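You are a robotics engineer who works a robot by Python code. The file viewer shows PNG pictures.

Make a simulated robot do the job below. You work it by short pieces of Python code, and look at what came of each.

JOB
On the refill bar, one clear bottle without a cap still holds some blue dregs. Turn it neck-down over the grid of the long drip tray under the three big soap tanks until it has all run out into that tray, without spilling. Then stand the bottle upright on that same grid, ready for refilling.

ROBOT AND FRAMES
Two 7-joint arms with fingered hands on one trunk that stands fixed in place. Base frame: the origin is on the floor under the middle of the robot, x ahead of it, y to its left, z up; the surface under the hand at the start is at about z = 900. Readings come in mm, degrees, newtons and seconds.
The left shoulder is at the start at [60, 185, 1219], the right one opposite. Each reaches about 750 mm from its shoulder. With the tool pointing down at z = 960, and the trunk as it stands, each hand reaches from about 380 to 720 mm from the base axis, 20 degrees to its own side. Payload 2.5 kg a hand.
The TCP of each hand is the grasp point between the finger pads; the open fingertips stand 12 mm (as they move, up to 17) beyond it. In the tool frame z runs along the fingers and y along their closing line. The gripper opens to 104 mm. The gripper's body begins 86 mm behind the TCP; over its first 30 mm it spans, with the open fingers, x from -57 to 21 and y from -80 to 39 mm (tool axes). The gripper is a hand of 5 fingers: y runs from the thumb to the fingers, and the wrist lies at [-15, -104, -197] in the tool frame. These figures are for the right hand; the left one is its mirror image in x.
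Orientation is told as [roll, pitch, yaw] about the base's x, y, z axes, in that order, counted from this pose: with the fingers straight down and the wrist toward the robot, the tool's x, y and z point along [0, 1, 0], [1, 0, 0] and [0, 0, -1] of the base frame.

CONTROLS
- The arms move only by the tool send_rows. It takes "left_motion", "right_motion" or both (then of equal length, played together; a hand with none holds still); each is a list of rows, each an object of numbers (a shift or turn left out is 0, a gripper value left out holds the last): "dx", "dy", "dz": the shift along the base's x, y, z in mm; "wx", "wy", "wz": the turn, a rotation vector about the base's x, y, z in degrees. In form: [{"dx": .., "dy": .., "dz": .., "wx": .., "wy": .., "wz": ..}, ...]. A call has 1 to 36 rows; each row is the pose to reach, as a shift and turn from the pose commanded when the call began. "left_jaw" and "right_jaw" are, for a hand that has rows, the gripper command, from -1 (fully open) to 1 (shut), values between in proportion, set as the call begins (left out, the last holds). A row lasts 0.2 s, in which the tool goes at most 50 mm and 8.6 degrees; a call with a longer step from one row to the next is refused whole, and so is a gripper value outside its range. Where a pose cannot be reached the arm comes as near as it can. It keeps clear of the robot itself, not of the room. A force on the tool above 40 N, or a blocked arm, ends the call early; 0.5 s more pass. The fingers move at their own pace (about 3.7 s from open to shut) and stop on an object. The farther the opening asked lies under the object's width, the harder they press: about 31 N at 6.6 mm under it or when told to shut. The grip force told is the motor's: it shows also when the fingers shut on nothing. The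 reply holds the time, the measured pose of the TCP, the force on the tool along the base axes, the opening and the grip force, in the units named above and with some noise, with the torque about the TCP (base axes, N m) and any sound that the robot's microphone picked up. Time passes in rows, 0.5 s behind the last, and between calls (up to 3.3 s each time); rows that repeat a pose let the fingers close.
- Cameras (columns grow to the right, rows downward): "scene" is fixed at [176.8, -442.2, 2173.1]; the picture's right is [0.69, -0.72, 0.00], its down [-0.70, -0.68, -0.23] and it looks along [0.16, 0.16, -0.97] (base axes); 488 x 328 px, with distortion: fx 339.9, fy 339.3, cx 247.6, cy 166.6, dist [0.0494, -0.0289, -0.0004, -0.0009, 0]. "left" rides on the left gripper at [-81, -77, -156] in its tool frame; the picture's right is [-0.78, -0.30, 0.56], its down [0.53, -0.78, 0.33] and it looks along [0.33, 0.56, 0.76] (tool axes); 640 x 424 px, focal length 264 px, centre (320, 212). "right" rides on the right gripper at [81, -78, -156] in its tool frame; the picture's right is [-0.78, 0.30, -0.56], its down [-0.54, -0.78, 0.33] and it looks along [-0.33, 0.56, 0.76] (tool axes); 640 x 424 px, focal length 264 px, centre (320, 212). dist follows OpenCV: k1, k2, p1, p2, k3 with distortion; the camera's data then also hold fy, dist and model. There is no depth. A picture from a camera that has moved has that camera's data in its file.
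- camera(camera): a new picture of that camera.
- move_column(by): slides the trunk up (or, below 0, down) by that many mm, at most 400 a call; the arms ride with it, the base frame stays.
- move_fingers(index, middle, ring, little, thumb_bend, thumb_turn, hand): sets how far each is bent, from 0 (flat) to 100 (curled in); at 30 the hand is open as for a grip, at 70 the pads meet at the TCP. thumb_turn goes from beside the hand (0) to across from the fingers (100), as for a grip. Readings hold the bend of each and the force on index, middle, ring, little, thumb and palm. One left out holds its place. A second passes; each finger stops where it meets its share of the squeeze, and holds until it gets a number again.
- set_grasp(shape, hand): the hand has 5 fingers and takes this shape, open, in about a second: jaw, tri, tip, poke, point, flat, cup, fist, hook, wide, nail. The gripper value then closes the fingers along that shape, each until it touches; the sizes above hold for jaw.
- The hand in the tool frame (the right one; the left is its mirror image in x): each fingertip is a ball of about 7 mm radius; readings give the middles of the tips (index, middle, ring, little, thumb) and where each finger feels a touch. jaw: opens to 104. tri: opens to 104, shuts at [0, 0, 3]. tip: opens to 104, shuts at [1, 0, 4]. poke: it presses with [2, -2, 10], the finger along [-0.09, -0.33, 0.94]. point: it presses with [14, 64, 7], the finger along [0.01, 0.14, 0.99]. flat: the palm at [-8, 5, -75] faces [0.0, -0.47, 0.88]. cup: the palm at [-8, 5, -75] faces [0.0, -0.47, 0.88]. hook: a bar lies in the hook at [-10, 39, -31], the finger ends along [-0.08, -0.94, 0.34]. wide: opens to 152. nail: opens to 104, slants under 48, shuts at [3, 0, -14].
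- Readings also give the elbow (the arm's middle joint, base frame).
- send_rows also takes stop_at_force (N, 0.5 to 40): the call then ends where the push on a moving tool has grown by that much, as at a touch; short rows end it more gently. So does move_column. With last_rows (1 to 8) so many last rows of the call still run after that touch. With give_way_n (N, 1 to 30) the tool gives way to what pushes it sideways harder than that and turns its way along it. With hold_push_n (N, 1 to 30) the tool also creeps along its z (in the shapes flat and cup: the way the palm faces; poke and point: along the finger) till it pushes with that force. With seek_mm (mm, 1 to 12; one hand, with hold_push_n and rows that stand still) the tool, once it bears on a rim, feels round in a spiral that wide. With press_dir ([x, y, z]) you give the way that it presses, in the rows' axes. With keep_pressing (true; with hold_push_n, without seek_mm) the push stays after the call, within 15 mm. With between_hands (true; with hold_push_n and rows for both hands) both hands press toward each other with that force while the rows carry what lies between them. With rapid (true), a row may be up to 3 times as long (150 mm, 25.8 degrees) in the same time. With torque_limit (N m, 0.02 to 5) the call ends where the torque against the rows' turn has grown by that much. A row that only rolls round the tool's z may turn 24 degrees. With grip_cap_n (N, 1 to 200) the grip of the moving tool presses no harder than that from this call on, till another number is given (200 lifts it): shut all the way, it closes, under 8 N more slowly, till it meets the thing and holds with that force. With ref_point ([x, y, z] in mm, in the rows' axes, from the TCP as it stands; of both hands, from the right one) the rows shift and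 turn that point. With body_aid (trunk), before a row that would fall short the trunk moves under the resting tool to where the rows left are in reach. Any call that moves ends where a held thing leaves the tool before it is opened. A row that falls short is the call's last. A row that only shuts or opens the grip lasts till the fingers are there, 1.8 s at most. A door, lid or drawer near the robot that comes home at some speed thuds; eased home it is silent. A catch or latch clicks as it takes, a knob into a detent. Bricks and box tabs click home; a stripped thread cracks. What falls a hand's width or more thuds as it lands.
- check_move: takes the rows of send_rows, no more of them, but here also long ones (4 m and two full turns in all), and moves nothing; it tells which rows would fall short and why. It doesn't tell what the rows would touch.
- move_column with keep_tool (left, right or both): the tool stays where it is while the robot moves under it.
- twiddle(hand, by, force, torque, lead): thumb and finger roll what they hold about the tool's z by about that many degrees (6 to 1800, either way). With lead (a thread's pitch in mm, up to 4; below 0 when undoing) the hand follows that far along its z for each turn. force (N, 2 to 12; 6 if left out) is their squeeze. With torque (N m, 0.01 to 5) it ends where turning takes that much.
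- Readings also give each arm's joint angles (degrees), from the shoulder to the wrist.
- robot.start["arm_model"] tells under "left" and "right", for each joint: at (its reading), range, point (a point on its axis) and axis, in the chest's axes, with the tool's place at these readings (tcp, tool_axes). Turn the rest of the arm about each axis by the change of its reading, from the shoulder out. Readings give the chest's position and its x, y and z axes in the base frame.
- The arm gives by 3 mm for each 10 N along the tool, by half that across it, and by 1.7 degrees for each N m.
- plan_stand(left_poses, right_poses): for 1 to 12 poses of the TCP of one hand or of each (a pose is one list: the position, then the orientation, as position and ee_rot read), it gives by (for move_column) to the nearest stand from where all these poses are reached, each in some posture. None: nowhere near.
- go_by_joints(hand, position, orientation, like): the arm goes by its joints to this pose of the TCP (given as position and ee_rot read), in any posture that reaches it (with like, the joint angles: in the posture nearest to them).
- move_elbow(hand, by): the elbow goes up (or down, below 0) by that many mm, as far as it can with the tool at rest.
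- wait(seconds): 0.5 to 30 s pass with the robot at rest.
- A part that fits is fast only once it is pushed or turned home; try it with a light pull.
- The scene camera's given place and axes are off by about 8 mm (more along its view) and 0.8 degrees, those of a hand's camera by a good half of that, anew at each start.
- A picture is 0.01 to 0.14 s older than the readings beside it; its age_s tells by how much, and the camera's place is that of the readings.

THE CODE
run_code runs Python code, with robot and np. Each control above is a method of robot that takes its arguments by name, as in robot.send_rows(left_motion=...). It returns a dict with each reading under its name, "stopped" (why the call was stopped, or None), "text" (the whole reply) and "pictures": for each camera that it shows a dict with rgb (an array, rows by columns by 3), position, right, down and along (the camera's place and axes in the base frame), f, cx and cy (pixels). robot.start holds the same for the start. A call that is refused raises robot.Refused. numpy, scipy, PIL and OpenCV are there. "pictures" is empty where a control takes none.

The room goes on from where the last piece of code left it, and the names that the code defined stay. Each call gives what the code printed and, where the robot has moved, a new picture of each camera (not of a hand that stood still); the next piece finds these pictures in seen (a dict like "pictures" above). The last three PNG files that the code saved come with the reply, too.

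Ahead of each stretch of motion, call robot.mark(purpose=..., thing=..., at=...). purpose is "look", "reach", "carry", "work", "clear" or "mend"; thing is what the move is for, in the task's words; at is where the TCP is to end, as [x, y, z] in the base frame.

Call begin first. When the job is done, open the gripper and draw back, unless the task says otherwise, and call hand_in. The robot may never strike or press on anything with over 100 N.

Request:
begin()

```text
The code runs in /workdir/runs/start0.
clock: 0.0
left_position: [381.2, -35.0, 1358.5]
left_ee_rot: [0.0, 0.0, 0.2]
left_force: [-0.1, 0.0, -0.6]
left_wrist_torque: [0.01, 0.03, -0.01]
left_grip_width: 103.7
left_gripper_force: 0.1
left_shape: jaw
left_bend: [30.0, 30.0, 30.0, 30.0, 30.0, 97.0]
left_finger forces: [0.1, 0.0, 0.1, 0.0, 0.0, 0.0]
left_fingertips: [[-6.3, 57.9, 2.3], [11.2, 58.5, 3.2], [27.8, 59.5, -0.8], [43.1, 57.1, -19.2], [0.4, -59.0, 2.8]]
left_joint angles: [144.7, 7.8, -85.3, 72.0, -75.3, 101.8, -113.3]
left_elbow: [215.6, 202.3, 1438.5]
right_position: [310.3, -382.0, 1421.9]
right_ee_rot: [0.1, 0.1, 0.0]
right_force: [0.5, -0.3, 0.2]
right_wrist_torque: [0.0, 0.01, 0.0]
right_grip_width: 103.7
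right_gripper_force: 0.0
right_shape: jaw
right_bend: [30.0, 30.0, 30.0, 30.0, 30.0, 97.0]
right_finger forces: [0.0, 0.0, 0.1, 0.0, 0.0, 0.0]
right_fingertips: [[5.9, 57.9, 3.2], [-11.2, 58.8, 4.1], [-27.6, 58.6, 0.3], [-43.4, 56.3, -18.8], [0.0, -59.3, 2.1]]
right_joint angles: [8.5, 135.6, 29.4, 59.7, 127.9, -102.6, -3.0]
right_elbow: [47.1, -366.5, 1419.1]
trunk travel left (down, up): [-774.0, 76.0]
chest position: [2.7, -2.4, 1219.1]
chest axes: [[1.0, 0.0004, -0.0023], [-0.0004, 1.0, 0.0019], [0.0023, -0.0019, 1.0]]
at 0 s; pictures: scene, right, left
```

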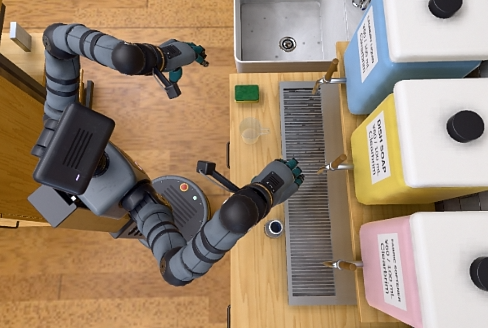

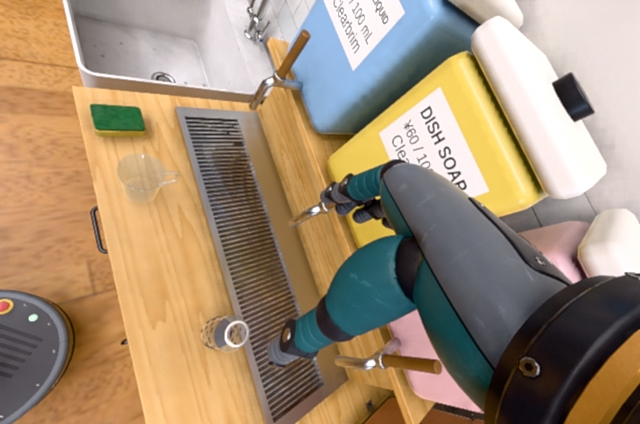

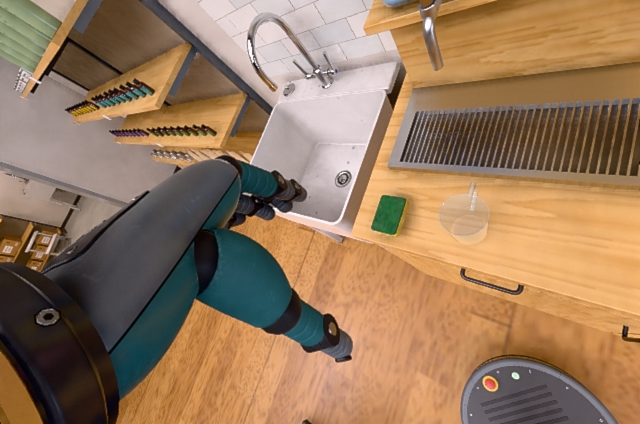

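```python
import cv2, json
from PIL import Image
S=robot.start
print(S.keys())
for k,p in S['pictures'].items():
    print(k,{a:(b if a!='rgb' else b.shape) for a,b in p.items()})
print(json.dumps(S['arm_model'],default=lambda o: np.array(o).tolist()))
def crop(p,box,s,name):
    im=Image.fromarray(p['rgb'] if isinstance(p,dict) else p).crop(box)
    im=im.resize((int(im.width*s),int(im.height*s)),Image.LANCZOS); im.save(name)
P=S['pictures']
crop(P['scene'],(200,30,400,328),4,'a.png')
crop(P['right'],(170,280,290,390),8,'b.png')
crop(P['right'],(0,0,640,424),2,'c.png')
```

```text
dict_keys(['stopped', 'text', 'clock', 'left_position', 'left_ee_rot', 'left_force', 'left_wrist_torque', 'left_grip_width', 'left_gripper_force', 'left_shape', 'left_bend', 'left_finger forces', 'left_fingertips', 'left_joint angles', 'left_elbow', 'right_position', 'right_ee_rot', 'right_force', 'right_wrist_torque', 'right_grip_width', 'right_gripper_force', 'right_shape', 'right_bend', 'right_finger forces', 'right_fingertips', 'right_joint angles', 'right_elbow', 'trunk travel left (down, up)', 'chest position', 'chest axes', 'pictures', 'arm_model'])
scene {'position': array([ 176.8, -442.2, 2173.1]), 'right': array([ 0.6947, -0.7193,  0.    ]), 'down': array([-0.7008, -0.6769, -0.2252]), 'along': array([ 0.162 ,  0.1564, -0.9743]), 'f': 339.9, 'cx': 247.6, 'cy': 166.6, 'fy': 339.3, 'dist': array([ 0.0494, -0.0289, -0.0004, -0.0009,  0.    ]), 'model': 'radial', 'age_s': 0.106, 'rgb': (328, 488, 3)}
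right {'position': array([ 234.5, -303.2, 1578.1]), 'right': array([ 0.2973, -0.777 ,  0.5549]), 'down': array([-0.7768, -0.5347, -0.3327]), 'along': array([ 0.5552, -0.3321, -0.7625]), 'f': 264.4, 'cx': 320.0, 'cy': 212.0, 'age_s': 0.095, 'rgb': (424, 640, 3)}
left {'position': array([ 302.8, -117.1, 1515.1]), 'right': array([-0.2936, -0.7772, -0.5566]), 'down': array([-0.7785,  0.5322, -0.3327]), 'along': array([ 0.5548,  0.3356, -0.7613]), 'f': 264.4, 'cx': 320.0, 'cy': 212.0, 'age_s': 0.113, 'rgb': (424, 640, 3)}
{"left": {"at": [144.7, 7.77, -85.28, 72.01, -75.3, 101.83, -113.34], "range": [[-66.0, 170.0], [-23.0, 147.0], [-147.0, 147.0], [2.0, 144.0], [-164.0, 164.0], [-115.0, 115.0], [-172.0, 172.0]], "point": [[57.2, 127.1, -0.1], [57.2, 187.3, -0.3], [103.4, 198.4, 65.3], [211.5, 204.5, 221.6], [237.4, 140.0, 268.7], [269.7, -15.5, 338.4], [303.0, -15.6, 294.6]], "axis": [[0.0, -1.0, 0.0019], [-0.8175, 0.0011, 0.576], [-0.5707, -0.1367, -0.8097], [0.8211, -0.0825, -0.5648], [-0.1861, 0.8967, -0.4017], [0.7303, 0.3998, 0.5539], [-0.6051, 0.0024, 0.7961]], "slides": [false, false, false, false, false, false, false], "tcp": [375.0, -31.1, 141.7], "tool_axes": [[-0.0017, 1.0, -0.0043], [1.0, 0.0017, 0.0042], [0.0042, -0.0043, -1.0]]}, "right": {"at": [8.53, 135.61, 29.36, 59.67, 127.9, -102.56, -3.02], "range": [[-66.0, 170.0], [-23.0, 147.0], [-147.0, 147.0], [2.0, 144.0], [-164.0, 164.0], [-115.0, 115.0], [-172.0, 172.0]], "point": [[57.2, -122.5, 0.3], [57.2, -182.7, 0.4], [48.5, -239.2, 57.8], [44.3, -364.2, 200.9], [86.9, -383.8, 270.6], [198.7, -392.4, 402.9], [232.0, -392.5, 359.1]], "axis": [[0.0, -1.0, 0.0019], [-0.9886, -0.0003, -0.1506], [-0.1076, -0.6982, 0.7077], [-0.5765, 0.6238, 0.5278], [0.6448, -0.0494, 0.7627], [-0.0419, -0.9987, -0.0293], [0.6047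, -0.002, -0.7965]], "slides": [false, false, false, false, false, false, false], "tcp": [303.9, -377.9, 206.0], "tool_axes": [[-0.0001, 1.0, -0.0026], [1.0, 0.0001, 0.0036], [0.0036, -0.0026, -1.0]]}}
at 0 s; pictures: a.png, b.png, c.png
```

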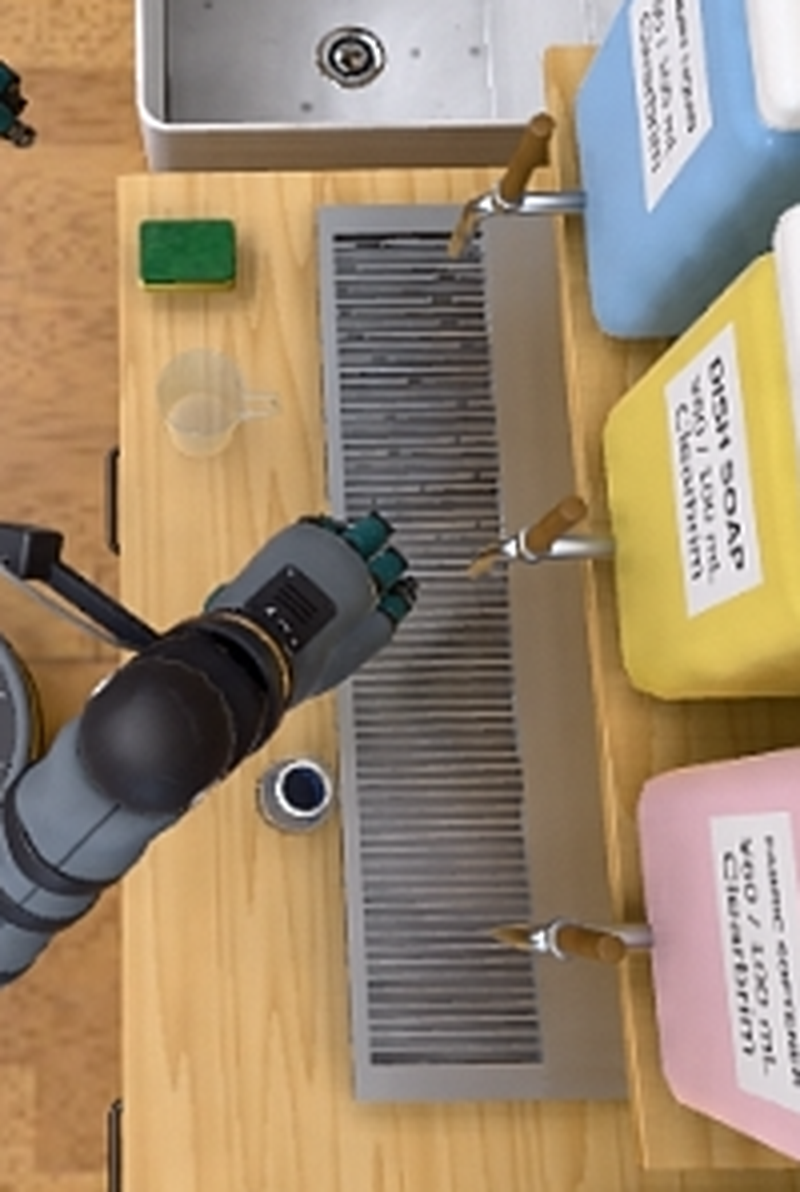

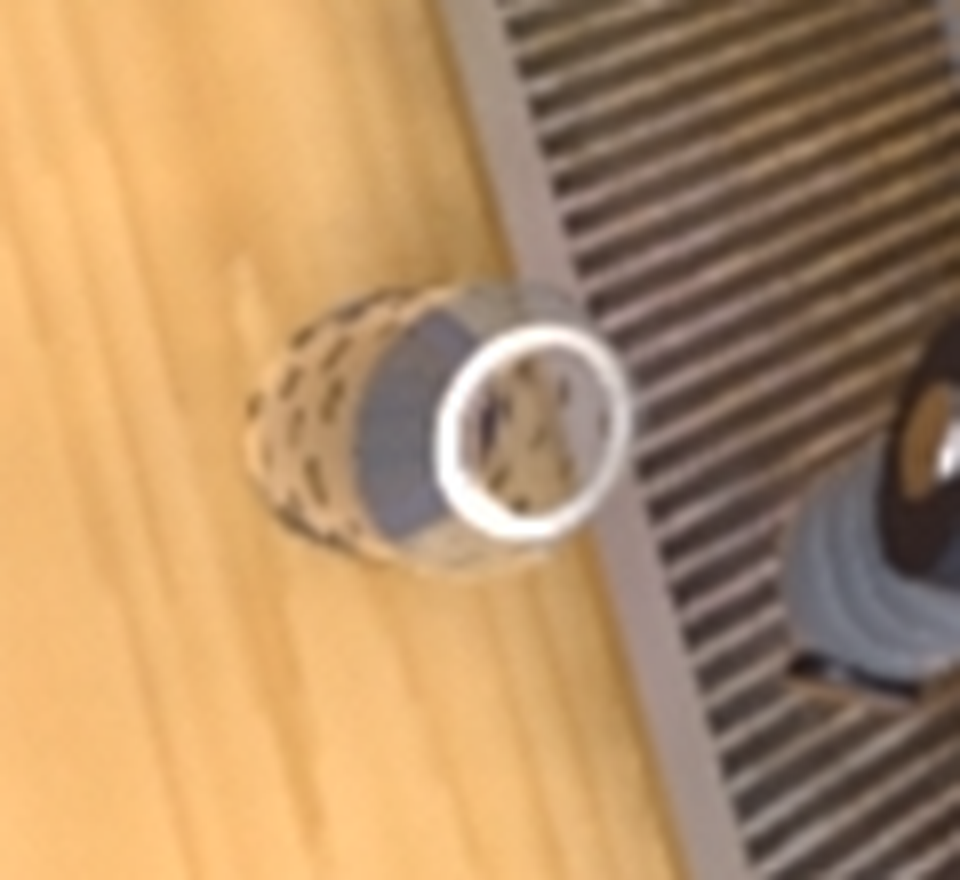

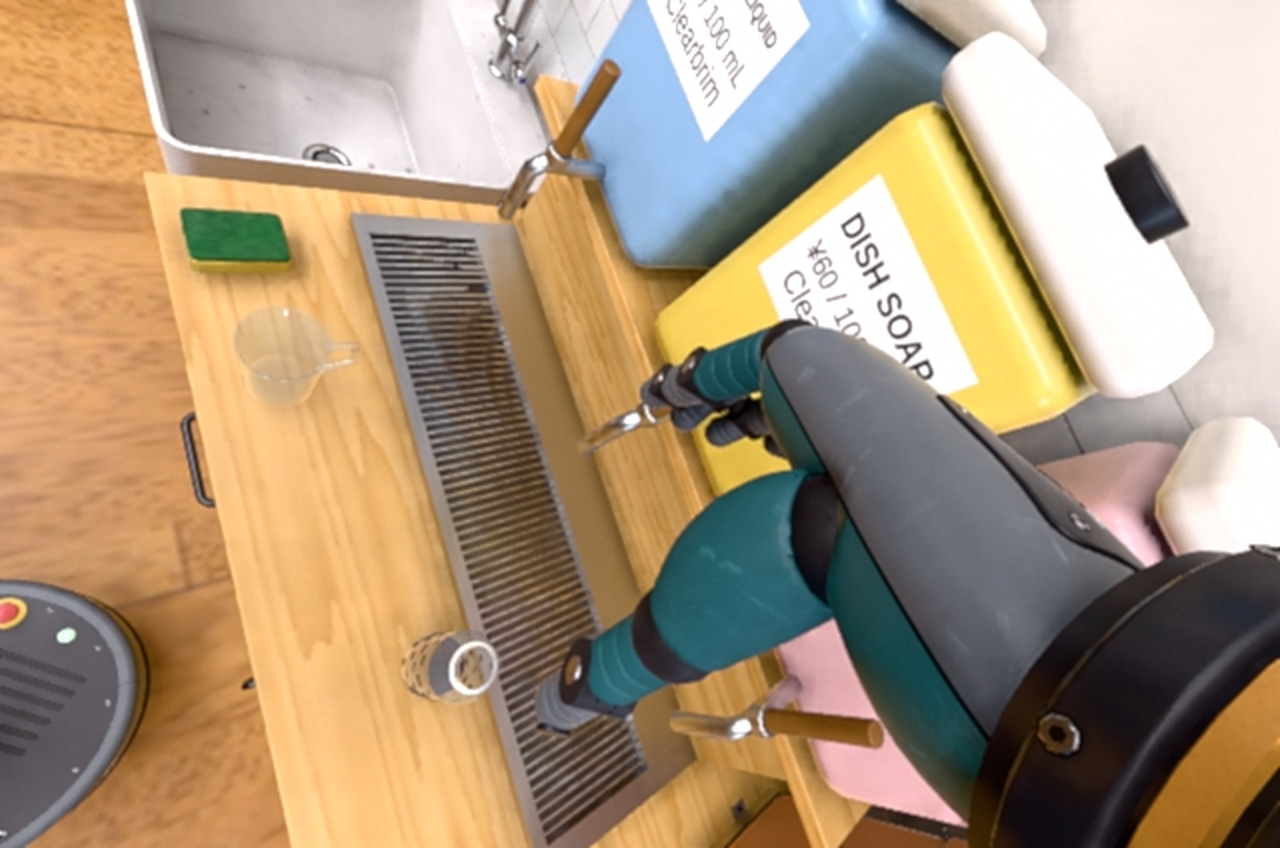

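```python
def ray(p,u,v):
    fx=p['f']; fy=p.get('fy',fx)
    if 'dist' in p and p['dist'] is not None:
        K=np.array([[fx,0,p['cx']],[0,fy,p['cy']],[0,0,1.]])
        x,y=cv2.undistortPoints(np.array([[[u,v]]],float),K,np.array(p['dist'],float))[0,0]
    else: x,y=(u-p['cx'])/fx,(v-p['cy'])/fy
    d=x*np.array(p['right'])+y*np.array(p['down'])+np.array(p['along'])
    return np.array(p['position'],float),d/np.linalg.norm(d)
def onz(p,u,v,z):
    o,d=ray(p,u,v); return o+d*(z-o[2])/d[2]
def proj(p,X):
    X=np.atleast_2d(X)-np.array(p['position'])
    z=X@np.array(p['along']); x=X@np.array(p['right'])/z; y=X@np.array(p['down'])/z
    if 'dist' in p and p['dist'] is not None:
        k1,k2,p1,p2,k3=p['dist']; r2=x*x+y*y; q=1+k1*r2+k2*r2*r2+k3*r2**3
        x,y=x*q+2*p1*x*y+p2*(r2+2*x*x),y*q+p1*(r2+2*y*y)+2*p2*x*y
    return np.c_[p['f']*x+p['cx'],p.get('fy',p['f'])*y+p['cy']]
def tri(obs):
    A=np.zeros((3,3));b=np.zeros(3);R=[]
    for p,u,v in obs:
        o,d=ray(p,u,v);M=np.eye(3)-np.outer(d,d);A+=M;b+=M@o;R.append((o,M))
    X=np.linalg.solve(A,b); return X.round(1),[round(float(np.linalg.norm(M@(X-o))),1) for o,M in R]
def avgpic(c,n=6):
    L=[robot.camera(camera=c)['pictures'][c] for i in range(n)]
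    p=dict(L[-1]); p['rgb']=np.mean([l['rgb'] for l in L],0).astype(np.uint8); return p
A0={c:avgpic(c,4) for c in ['scene','right','left']}
for c in A0: print(c,A0[c]['position'])
crop(A0['scene'],(250,205,300,255),16,'a.png')
crop(A0['right'],(190,300,265,370),12,'b.png')
crop(A0['left'],(340,0,640,350),3.5,'c.png')
```

```text
scene [ 176.8 -442.2 2173.1]
right [ 234.5 -303.2 1578.1]
left [ 302.8 -117.1 1515.1]
at 0 s; pictures: a.png, b.png, c.png
```

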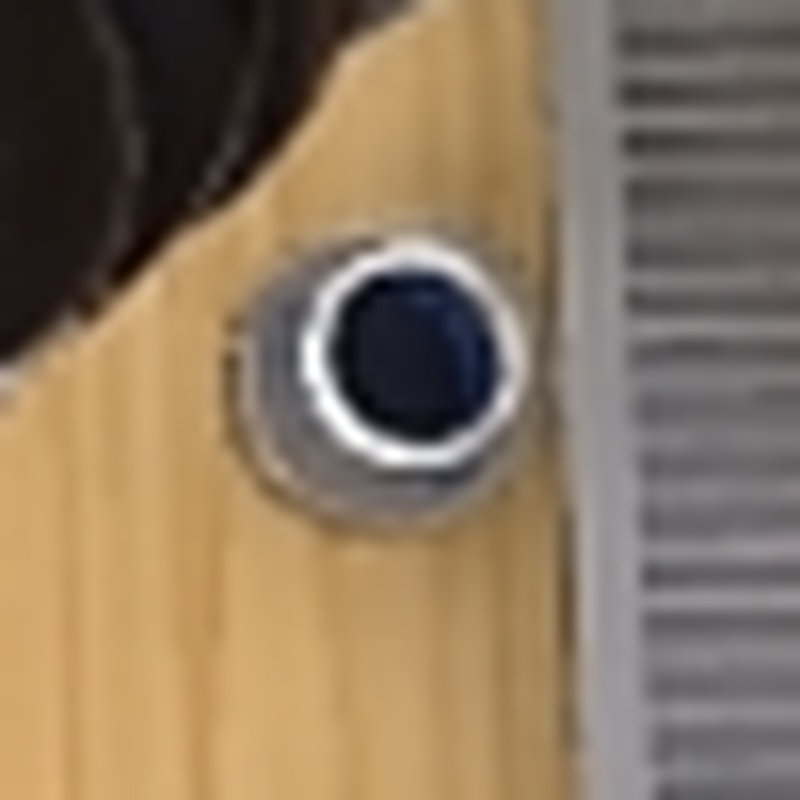

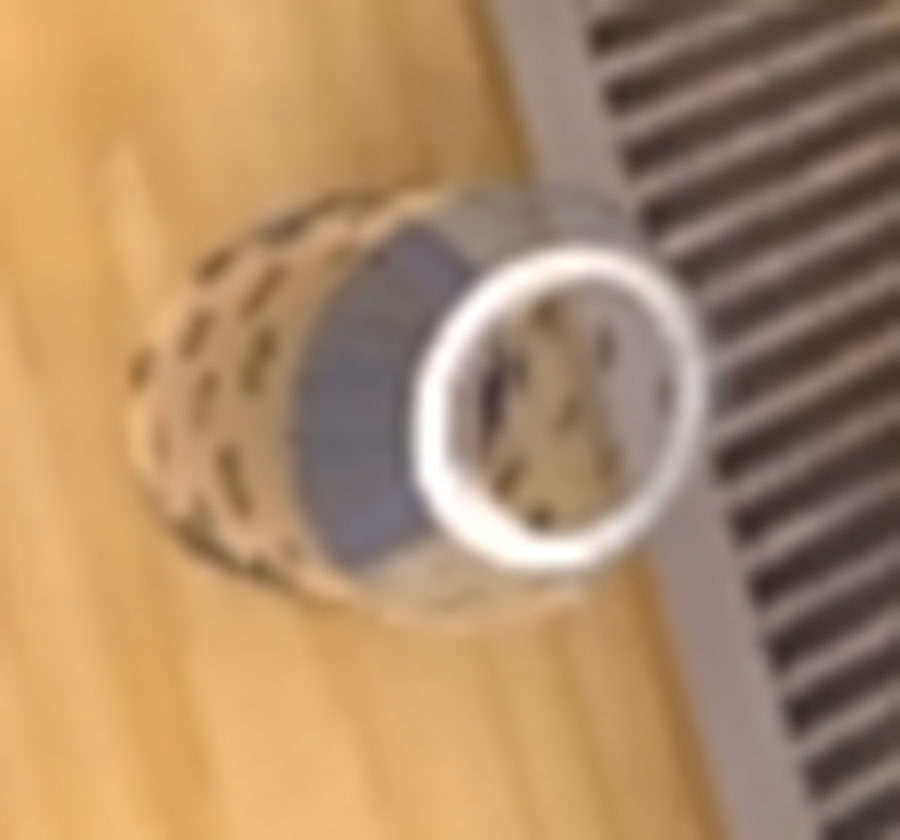

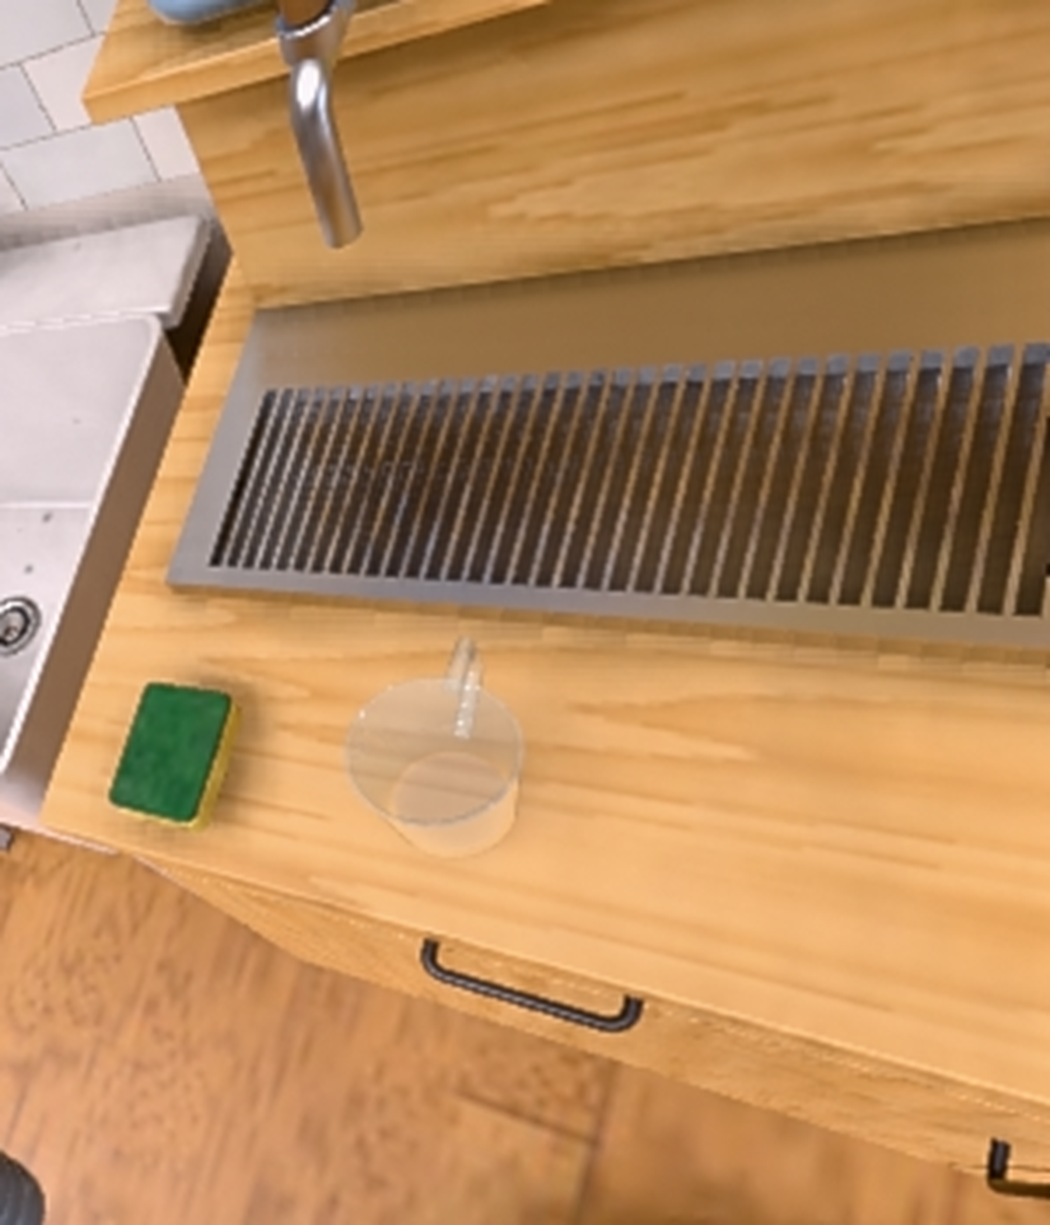

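```python
sc,rc,lc=A0['scene'],A0['right'],A0['left']
s4=lambda x,y:(sc,200+x/4,30+y/4)
r2=lambda x,y:(rc,x/2,y/2)
l35=lambda x,y:(lc,340+x/3.5,y/3.5)
L={
'counter corner':[s4(118,177),r2(145,172),l35(42,826)],
'tray corner FL':[s4(319,207),r2(352,213),l35(167,582)],
'grid FL':[s4(334,234),r2(370,232),l35(209,566)],
'grid BL':[s4(484,232),r2(476,238),l35(268,390)],
'grid FR':[s4(371,1064),r2(549,842)],
'grid BR':[s4(543,1062),r2(647,770)],
'tray BL':[r2(512,224),l35(258,310)],
'shelf corner':[s4(545,48),r2(534,82),l35(83,98)],
'spout blue':[s4(455,254),r2(505,214),l35(345,238)],
'spout yellow':[s4(473,572),r2(585,447)],
'spout pink':[s4(495,936),r2(673,722)],
'lever blue':[s4(542,124),r2(610,68)],
'lever pink':[s4(612,948),r2(876,734)],
'valve pink':[s4(545,938),r2(752,722)],
'mouth':[(sc,250+414/16,205+354/16),(rc,190+560/12,300+406/12)],
}
T={}
for k,o in L.items():
    T[k],e=tri(o); print(k,T[k],e)
for k in ['counter corner','tray corner FL','grid FL','grid BL','grid FR','grid BR']:
    print(k,[onz(*o,900).round() for o in L[k]])
print('base near edge',onz(rc,190+130/12,300+420/12,900))
```

```text
counter corner [613.   80.2 918. ] [3.7, 2.2, 4.1]
tray corner FL [726.7 -89.5 925.6] [4.3, 0.6, 4.6]
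grid FL [ 715.2 -120.6  928.3] [4.7, 1.1, 4.8]
grid BL [ 819.7 -225.8  927.7] [4.8, 0.5, 4.7]
grid FR [ 165.4 -676.8  902.5] [2.8, 2.8]
grid BR [ 269.2 -782.1  905.1] [0.5, 0.5]
tray BL [ 892.6 -254.   929.2] [2.9, 2.9]
shelf corner [ 834.2 -202.1 1191. ] [1.6, 7.2, 7.8]
spout blue [ 681.2 -257.6 1139.3] [5.6, 1.2, 5.6]
spout yellow [ 486.1 -446.6 1146.5] [2.4, 2.4]
spout pink [ 298.3 -641.3 1124.3] [3.6, 3.6]
lever blue [ 696.2 -272.8 1329.9] [0.9, 0.9]
lever pink [ 316.5 -657.4 1324.7] [1.0, 1.0]
valve pink [ 309.5 -648.1 1218.3] [3.0, 3.0]
mouth [ 284.6 -469.  1035.8] [1.4, 1.4]
counter corner [array([616.,  85., 900.]), array([625.,  89., 900.]), array([624.,  90., 900.])]
tray corner FL [array([734., -86., 900.]), array([746., -82., 900.]), array([749., -85., 900.])]
grid FL [array([ 723., -117.,  900.]), array([ 737., -114.,  900.]), array([ 739., -117.,  900.])]
grid BL [array([ 830., -224.,  900.]), array([ 845., -223.,  900.]), array([ 849., -228.,  900.])]
grid FR [array([ 163., -677.,  900.]), array([ 168., -679.,  900.])]
grid BR [array([ 269., -783.,  900.]), array([ 270., -786.,  900.])]
base near edge [ 269.25653556 -437.17733452  900.        ]
at 0 s; pictures: none, as the robot has not moved
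```

```python
from scipy.spatial.transform import Rotation as Rot, Slerp
from scipy.optimize import least_squares
R0=np.array([[0,1,0],[1,0,0],[0,0,-1.]]).T
def Rof(e): return Rot.from_euler('xyz',e,degrees=True).as_matrix()@R0
def eof(R): return Rot.from_matrix(R@R0.T).as_euler('xyz',degrees=True)
def adj(p,d):
    q=dict(p); M=Rot.from_rotvec(np.radians(d[3:6])).as_matrix()
    q['position']=np.array(p['position'])+d[:3]
    for k in ['right','down','along']: q[k]=M@np.array(p[k])
    return q
names=list(L); cams={id(sc):0,id(rc):1,id(lc):2}
def res(x):
    C=[adj(c,x[6*i:6*i+6]) for i,c in enumerate([sc,rc,lc])]
    X=dict(zip(names,x[20:].reshape(-1,3))); zc,zt=x[18:20]
    r=list(x[:18]/np.array([6,6,10,.5,.5,.5]+[3,3,3,.3,.3,.3]*2))
    for k in names:
        for p,u,v in L[k]: r+=list((proj(C[cams[id(p)]],X[k])[0]-[u,v])/(0.6 if ('grid' in k or 'corner' in k or k=='mouth') else 1.5))
    r+=[(zc-900)/5,(zt-zc-4)/4,(X['counter corner'][2]-zc)/.3]
    r+=[(X[k][2]-zt)/.5 for k in names if 'grid' in k or 'tray' in k]
    r+=[(X['spout blue'][2]-X['spout pink'][2])/1,(X['spout blue'][2]-X['spout yellow'][2])/1,(X['lever blue'][2]-X['lever pink'][2])/1]
    return np.array(r)
x0=np.r_[np.zeros(18),900,904,np.concatenate([T[k] for k in names])]
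o=least_squares(res,x0); print(o.cost,o.x[:20].round(2))
X=dict(zip(names,o.x[20:].reshape(-1,3)))
d=(X['grid FL']-X['grid FR']+X['grid BL']-X['grid BR']); ang=np.arctan2(d[1],d[0]); print(np.degrees(ang))
U=np.array([np.cos(ang),np.sin(ang),0]);V=np.array([np.sin(ang),-np.cos(ang),0]);Z=np.array([0,0,1.])
uv=lambda p:np.array([np.dot(p,U),np.dot(p,V),p[2]]).round(1)
W=lambda u,v,z:u*U+v*V+z*Z
for k in names: print(k,X[k].round(1),uv(X[k]))
dsc=o.x[:6]; scA=adj(sc,dsc); rcA=adj(rc,o.x[6:12])
def circ(c,r,ax=Z,n=60):
    ax=ax/np.linalg.norm(ax); a=np.cross(ax,[1,0.1,0.01]);a/=np.linalg.norm(a);b=np.cross(ax,a)
    t=np.linspace(0,2*np.pi,n); return c+r*(np.outer(np.cos(t),a)+np.outer(np.sin(t),b))
def over(p,box,s,curves,name):
    im=Image.fromarray(p['rgb']).crop(box); im=np.array(im.resize((int(im.width*s),int(im.height*s)),Image.LANCZOS))
    for c in curves:
        q=(proj(p,c)-box[:2])*s
        cv2.polylines(im,[q.round().astype(np.int32)],False,(255,0,0),1,cv2.LINE_AA)
    Image.fromarray(im).save(name)
B=X['mouth'].copy()
cs=[circ(np.r_[B[:2],z],r) for z,r in [(900,32),(995,32),(B[2],23)]]
over(scA,(250,205,300,255),16,cs,'a.png'); over(rcA,(190,300,265,370),12,cs,'b.png')
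```

```text
21.607468213064358 [-1.3000e+00 -1.6000e+00  6.8800e+00  1.4000e-01 -1.8000e-01 -1.0000e-02
 -2.3100e+00 -4.2000e-01  4.2500e+00  0.0000e+00 -1.0000e-02  1.3000e-01
  2.6400e+00  8.2000e-01 -6.8000e+00  1.5000e-01  1.6000e-01 -5.0000e-02
  9.0536e+02  9.1228e+02]
44.8529177848288
counter corner [620.3  88.6 905.4] [502.2 374.7 905.4]
tray corner FL [736.4 -83.9 912.3] [462.9 578.9 912.3]
grid FL [ 726.6 -115.3  912.3] [433.8 594.2 912.3]
grid BL [ 832.5 -222.6  912.3] [433.2 745.  912.3]
grid FR [ 167.  -674.6  912.3] [-357.4  596.1  912.3]
grid BR [ 269.3 -780.3  912.3] [-359.5  743.1  912.3]
tray BL [ 906.4 -253.4  912.3] [463.9 818.9 912.3]
shelf corner [ 844.6 -200.  1183.6] [ 457.7  737.5 1183.6]
spout blue [ 690.4 -254.7 1129.9] [ 309.8  667.5 1129.9]
spout yellow [ 496.6 -450.2 1130. ] [  34.5  669.4 1130. ]
spout pink [ 299.4 -640.5 1129.9] [-239.5  665.3 1129.9]
lever blue [ 703.6 -270.7 1329.1] [ 307.9  688.2 1329.1]
lever pink [ 316.3 -657.6 1329.1] [-239.6  689.3 1329.1]
valve pink [ 310.4 -648.  1222.8] [-237.   678.3 1222.8]
mouth [ 284.  -467.7 1045.4] [-128.6  531.9 1045.4]
at 0 s; pictures: a.png, b.png
```

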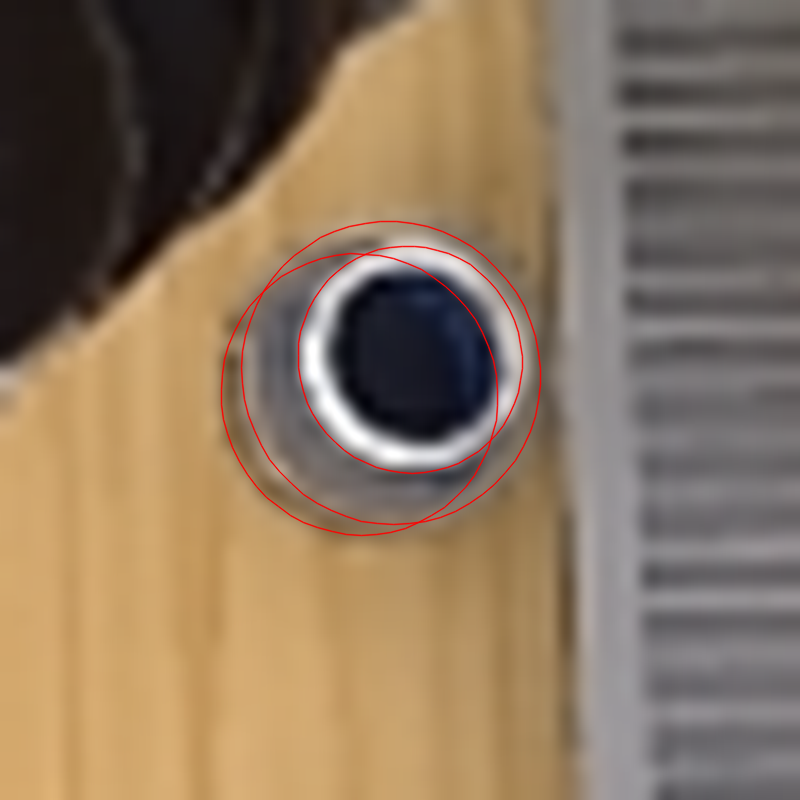

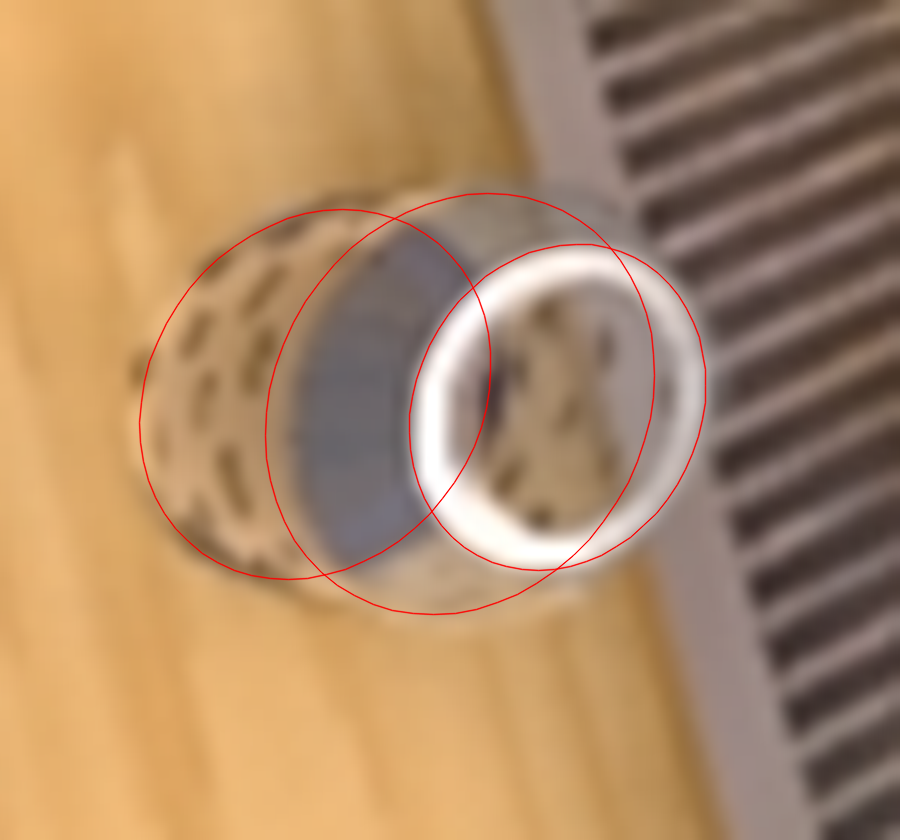

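```python
AM=S['arm_model']['right']; q0=np.array(AM['at']); rng=np.array(AM['range'])
CP=np.array(S['chest position']); CA=np.array(S['chest axes']).T
def fk(q,cp=None):
    cp=CP if cp is None else cp
    R=np.eye(3);t=np.zeros(3);pts=[]
    for i in range(7):
        p=np.array(AM['point'][i]);a=np.array(AM['axis'][i]);a/=np.linalg.norm(a)
        pts.append(CA@(R@p+t)+cp)
        M=Rot.from_rotvec(a*np.radians(q[i]-q0[i])).as_matrix()
        t=R@(p-M@p)+t;R=R@M
    return CA@(R@np.array(AM['tcp'])+t)+cp, CA@R@np.array(AM['tool_axes']).T, np.array(pts)
p,R,pts=fk(q0);print(p,R.round(2),pts[3], R.T@(pts[5]-p))
def ik(p,R,qs,cp=None,w=0.02):
    f=lambda q:(lambda F:np.r_[F[0]-p,Rot.from_matrix(F[1]@R.T).as_rotvec()*300,w*(q-qs)])(fk(q,cp))
    o=least_squares(f,np.clip(qs,rng[:,0]+1,rng[:,1]-1),bounds=(rng[:,0],rng[:,1]))
    return o.x,np.linalg.norm(o.fun[:6])
aT=np.array([0,.605,.797]);aT/=np.linalg.norm(aT)
def Rside(phi,roll=0,pitch=0):
    # phi: heading of hand's roll axis; roll>0 tips bottle toward hand's left; pitch>0 axis downward
    h=np.radians(phi)+np.arctan2(aT[1],aT[2]); z=np.array([np.cos(h),np.sin(h),0]); R=np.c_[Z,np.cross(z,Z),z]
    a=R@aT; left=np.cross(Z,a)
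    return Rot.from_rotvec(left*np.radians(pitch)).as_matrix()@Rot.from_rotvec(-a*np.radians(roll)).as_matrix()@R
G=np.r_[B[:2],985]
np.set_printoptions(suppress=True,precision=1,linewidth=160)
rs=np.random.RandomState(0)
for phi in [-45,-60]:
  print('phi',phi,eof(Rside(phi)), Rside(phi,90)[:,0])
  for i in range(10):
    qs=q0 if i==0 else rs.uniform(rng[:,0],rng[:,1])
    q,e=ik(G,Rside(phi),qs)
    if e<2: print(q,round(e,1),'elbow',fk(q)[2][3],uv(fk(q)[2][3]),'wrist',uv(fk(q)[2][5]))
```

```text
[ 307.22496 -380.56984 1423.68302] [[-0.  1.  0.]
 [ 1.  0. -0.]
 [-0.  0. -1.]] [  47.60775 -366.96399 1419.20613] [ -15.00120082 -104.49326295 -197.24286866]
phi -45 [ 90.    0.  -97.8] [0.7 0.7 0. ]
[-66.   84.7 -11.1 120.6 129.8 101.6  56.8] 0.1 elbow [  41.7 -453.6 1189.4] [-290.4  351.  1189.4] wrist [-165.1  311.7  969.9]
[158.8  91.3 121.3 120.6 133.  105.1  60. ] 0.0 elbow [  61.3 -454.6 1193.6] [-277.2  365.5 1193.6] wrist [-165.2  311.7  970. ]
[ -48.6   10.2   30.5  120.6  -81.6  -26.5 -157. ] 0.0 elbow [-126.8 -242.8 1031.7] [-261.1   82.7 1031.7] wrist [-165.2  311.7  970.1]
[ 30.9 -23.  111.5 120.6  69.9 -65.7  -1.8] 0.0 elbow [185.1 -96.7 995.8] [ 63.1 199.1 995.8] wrist [-165.2  311.7  970. ]
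[  65.7    6.3  147.   120.6   45.8 -106.4  -26.5] 0.0 elbow [ 296.6 -225.4 1093.8] [  51.3  369.  1093.8] wrist [-165.2  311.7  970. ]
[ -22.7   88.6  -57.2  120.6  -47.1 -105.  -120. ] 0.0 elbow [  61.2 -454.6 1193.6] [-277.3  365.4 1193.6] wrist [-165.2  311.7  970. ]
[-33.2  -9.5  46.4 120.6 -28.8  -0.7 136.4] 0.0 elbow [ -75.8 -155.1  986.7] [-163.1   56.4  986.7] wrist [-165.2  311.7  970. ]
phi -60 [  90.     0.  -112.8] [0.9 0.5 0. ]
[-20.8 -22.3  47.2 123.4 111.1   9.4 -20.2] 0.0 elbow [-18.2 -96.2 975.5] [-80.8  55.3 975.5] wrist [-106.9  309.7  970. ]
[ -43.4   13.5   18.7  123.3  -72.4  -52.5 -172. ] 0.1 elbow [-105.7 -254.3 1016.3] [-254.3  105.7 1016.3] wrist [-107.   309.7  969.9]
[ 170.    99.4  120.7  123.4  -36.5 -114.4 -131.4] 0.0 elbow [  59.4 -448.6 1156.9] [-274.3  359.9 1156.9] wrist [-107.   309.7  970.1]
[  -4.9   81.   -64.9  123.3  -35.7 -115.  -130.5] 0.1 elbow [  63.4 -448.9 1158.4] [-271.7  363.  1158.4] wrist [-107.   309.7  970. ]
[-38.9   2.4  25.2 123.4 104.9  40.5   3.1] 0.0 elbow [ -95.2 -205.   998. ] [-212.    78.2  998. ] wrist [-106.9  309.7  970. ]
[-20.  -23.   48.1 123.4 113.2   8.4 -22.9] 0.0 elbow [-14.6 -93.3 975.4] [-76.1  55.9 975.4] wrist [-106.9  309.7  970. ]
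[158.8 101.  133.2 123.4 141.3 112.8  46.3] 0.0 elbow [  49.  -447.4 1152.9] [-280.8  351.7 1152.9] wrist [-107.   309.7  970. ]
at 0 s; pictures: none, as the robot has not moved
```

```python
Rg=Rside(-45)
PRE=G-75*Rg[:,2]+60*Z
def ikq2(p,R,qs,j2):
    f=lambda q:(lambda F:np.r_[F[0]-p,Rot.from_matrix(F[1]@R.T).as_rotvec()*300,(q[1]-j2)])(fk(q))
    o=least_squares(f,np.clip(qs,rng[:,0]+1,rng[:,1]-1),bounds=(rng[:,0],rng[:,1])); return o.x,np.linalg.norm(o.fun[:6])
HP=np.array([[6,66,10],[-11,66,10],[-43,64,-12],[0,-67,9],[0,74,-50],[-50,74,-50],[100,-78,-156],[-15,-104,-197]])
for j2 in [15,30,45,60]:
    q,e=ikq2(PRE,Rg,np.array([-50,j2,20,125,110,50,30.]),j2); print('PRE',q,round(e,1),fk(q)[2][3])
    for s in np.linspace(0,1,9):
        p,R,pts=fk(q0+(q-q0)*s); H=p+HP@R.T
        print('   ',uv(p),'maxv',(H@V).max().round(),'minz',H[:,2].min().round(),'elbow',pts[3])
    qq,e=ik(G,Rg,q);print('G',qq,round(e,1))
    for roll in [0,60,120,180]:
        qq,e=ik(W(-110,668,1030),Rside(-45,roll),qq);print(roll,qq,round(e,1))
def row(p0,R0_,p,R):
    d=p-p0;w=np.degrees(Rot.from_matrix(R@R0_.T).as_rotvec())
    return dict(zip(['dx','dy','dz','wx','wy','wz'],map(float,np.r_[d,w])))
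pc=np.array(S['right_position']);Rc=Rof(S['right_ee_rot'])
r=robot.check_move(right_motion=[row(pc,Rc,PRE,Rg),row(pc,Rc,G,Rg)]+[row(pc,Rc,W(-110,668,1030),Rside(-45,a)) for a in [0,60,120,180]])
print(r)
```

```text
PRE [-66.    1.6  40.8 134.2  94.6  21.3  35.5] 5.5 [-180.1 -205.8 1095.6]
    [ -50.6  486.5 1423.7] maxv 574.0 minz 1414.0 elbow [  47.6 -367.  1419.2]
    [  -7.6  560.8 1324.9] maxv 654.0 minz 1314.0 elbow [  79.1 -416.6 1358.1]
    [  28.8  595.9 1220.7] maxv 694.0 minz 1208.0 elbow [  88.5 -446.8 1282.1]
    [  52.3  600.  1129.3] maxv 700.0 minz 1115.0 elbow [  72.1 -455.1 1203.3]
    [  57.   586.8 1061.7] maxv 683.0 minz 1042.0 elbow [  32.2 -440.7 1134.2]
    [  37.4  568.1 1020.7] maxv 652.0 minz 992.0 elbow [ -24.3 -404.8 1085.2]
    [ -10.1  547.9 1004.2] maxv 615.0 minz 967.0 elbow [ -86.6 -350.5 1062.6]
    [ -84.   520.9 1010.9] maxv 583.0 minz 966.0 elbow [-142.4 -282.2 1067.6]
    [-172.7  477.2 1043.6] maxv 525.0 minz 994.0 elbow [-180.1 -205.8 1095.6]
G [-47.5   8.3  31.7 120.6  97.9  24.2  22.3] 0.0
0 [-33.6  40.   27.7 106.4 132.9  35.7   5.2] 0.0
60 [-52.3  60.1  30.8 112.6 141.2  52.2 -41. ] 0.0
120 [-63.5  75.8  33.5 115.8 148.5  66.6 -93.6] 0.0
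180 [ -66.    93.1   23.4  112.5  153.4   79.7 -139.9] 0.0
PRE [-66.    3.9  39.6 133.6  96.1  23.7  34.3] 11.0 [-179.1 -216.1 1095.8]
    [ -50.6  486.5 1423.7] maxv 574.0 minz 1414.0 elbow [  47.6 -367.  1419.2]
    [  -6.6  561.2 1326.1] maxv 654.0 minz 1315.0 elbow [  79.2 -415.9 1359.2]
    [  30.5  597.1 1222.8] maxv 695.0 minz 1209.0 elbow [  89.  -446.2 1284.5]
    [  54.4  602.2 1131.9] maxv 702.0 minz 1117.0 elbow [  73.5 -455.2 1206.9]
    [  59.5  589.9 1064.2] maxv 686.0 minz 1046.0 elbow [  34.6 -442.3 1138.4]
    [  40.1  571.8 1022.7] maxv 656.0 minz 995.0 elbow [ -21.  -408.5 1089.3]
    [  -7.2  552.  1005.5] maxv 619.0 minz 970.0 elbow [ -82.9 -356.5 1065.8]
    [ -81.3  525.4 1011.1] maxv 587.0 minz 967.0 elbow [-139.4 -290.6 1069.2]
    [-171.1  481.9 1042.1] maxv 530.0 minz 992.0 elbow [-179.1 -216.1 1095.8]
G [-48.4   9.8  30.7 120.6  98.3  26.1  22.9] 0.0
0 [-34.1  40.8  27.3 106.4 132.6  36.4   6.2] 0.0
60 [-52.9  60.6  30.9 112.6 141.2  52.6 -40.4] 0.0
120 [-64.   75.9  33.9 115.8 148.6  66.7 -93.4] 0.0
180 [ -66.    93.1   23.4  112.5  153.4   79.7 -139.9] 0.0
PRE [-66.    6.3  38.2 132.9  97.5  26.4  33.2] 16.7 [-177.6 -227.2 1096.1]
    [ -50.6  486.5 1423.7] maxv 574.0 minz 1414.0 elbow [  47.6 -367.  1419.2]
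    [  -5.7  561.8 1327.3] maxv 654.0 minz 1316.0 elbow [  79.2 -415.2 1360.4]
    [  32.2  598.7 1225. ] maxv 696.0 minz 1211.0 elbow [  89.5 -445.5 1287.2]
    [  56.7  604.9 1134.3] maxv 704.0 minz 1119.0 elbow [  75.  -455.3 1210.8]
    [  62.1  593.4 1066.4] maxv 689.0 minz 1049.0 elbow [  37.3 -444.  1143. ]
    [  43.1  575.8 1024.4] maxv 660.0 minz 998.0 elbow [ -17.2 -412.3 1093.7]
    [  -4.   556.2 1006.5] maxv 623.0 minz 972.0 elbow [ -78.8 -362.9 1069.3]
    [ -78.1  529.9 1011. ] maxv 592.0 minz 967.0 elbow [-135.9 -299.5 1071.2]
    [-168.9  486.7 1040.4] maxv 534.0 minz 990.0 elbow [-177.6 -227.2 1096.1]
G [-49.5  11.7  29.5 120.6  98.8  28.3  23.6] 0.0
0 [-34.8  41.7  26.9 106.4 132.4  37.2   7.5] 0.0
60 [-53.7  61.2  31.1 112.6 141.3  53.1 -39.7] 0.0
120 [-64.6  76.2  34.3 115.8 148.6  66.8 -93.2] 0.0
180 [ -66.    93.1   23.4  112.5  153.4   79.7 -139.9] 0.0
PRE [-66.    9.1  36.4 132.3  98.7  29.8  32.3] 23.0 [-175.4 -239.4 1096.7]
    [ -50.6  486.5 1423.7] maxv 574.0 minz 1414.0 elbow [  47.6 -367.  1419.2]
    [  -4.6  562.6 1328.7] maxv 655.0 minz 1317.0 elbow [  79.3 -414.4 1361.7]
    [  34.   600.8 1227.1] maxv 698.0 minz 1212.0 elbow [  90.1 -444.6 1290.1]
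    [  59.1  608.2 1136.6] maxv 707.0 minz 1120.0 elbow [  76.7 -455.3 1215.2]
    [  65.1  597.5 1068.4] maxv 693.0 minz 1052.0 elbow [  40.3 -445.7 1148.2]
    [  46.5  580.2 1025.8] maxv 664.0 minz 1001.0 elbow [ -13.  -416.5 1098.8]
    [  -0.3  560.8 1007.1] maxv 628.0 minz 973.0 elbow [ -74.  -369.8 1073.3]
    [ -74.4  534.6 1010.6] maxv 596.0 minz 967.0 elbow [-131.7 -309.3 1073.6]
    [-166.1  491.4 1038.4] maxv 539.0 minz 988.0 elbow [-175.4 -239.4 1096.7]
G [-50.8  14.   28.2 120.6  99.5  31.   24.5] 0.0
0 [-35.6  42.9  26.3 106.4 132.2  38.2   9. ] 0.0
60 [-54.6  61.9  31.3 112.6 141.3  53.6 -38.8] 0.0
120 [-65.3  76.4  34.8 115.8 148.7  67.  -92.9] 0.0
180 [ -66.    93.1   23.4  112.5  153.4   79.7 -139.9] 0.0
{'stopped': None, 'text': 'every row is in reach\nright fingertips at the last pose, as now bent (base frame): [[450.0, -546.0, 1025.0], [451.0, -547.0, 1042.0], [450.0, -543.0, 1059.0], [446.0, -524.0, 1074.0], [334.0, -561.0, 1031.0]]', 'every row is in reach': '', 'right fingertips at the last pose, as now bent (base frame)': [[450.0, -546.0, 1025.0], [451.0, -547.0, 1042.0], [450.0, -543.0, 1059.0], [446.0, -524.0, 1074.0], [334.0, -561.0, 1031.0]], 'pictures': {}}
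at 0 s; pictures: scene
```

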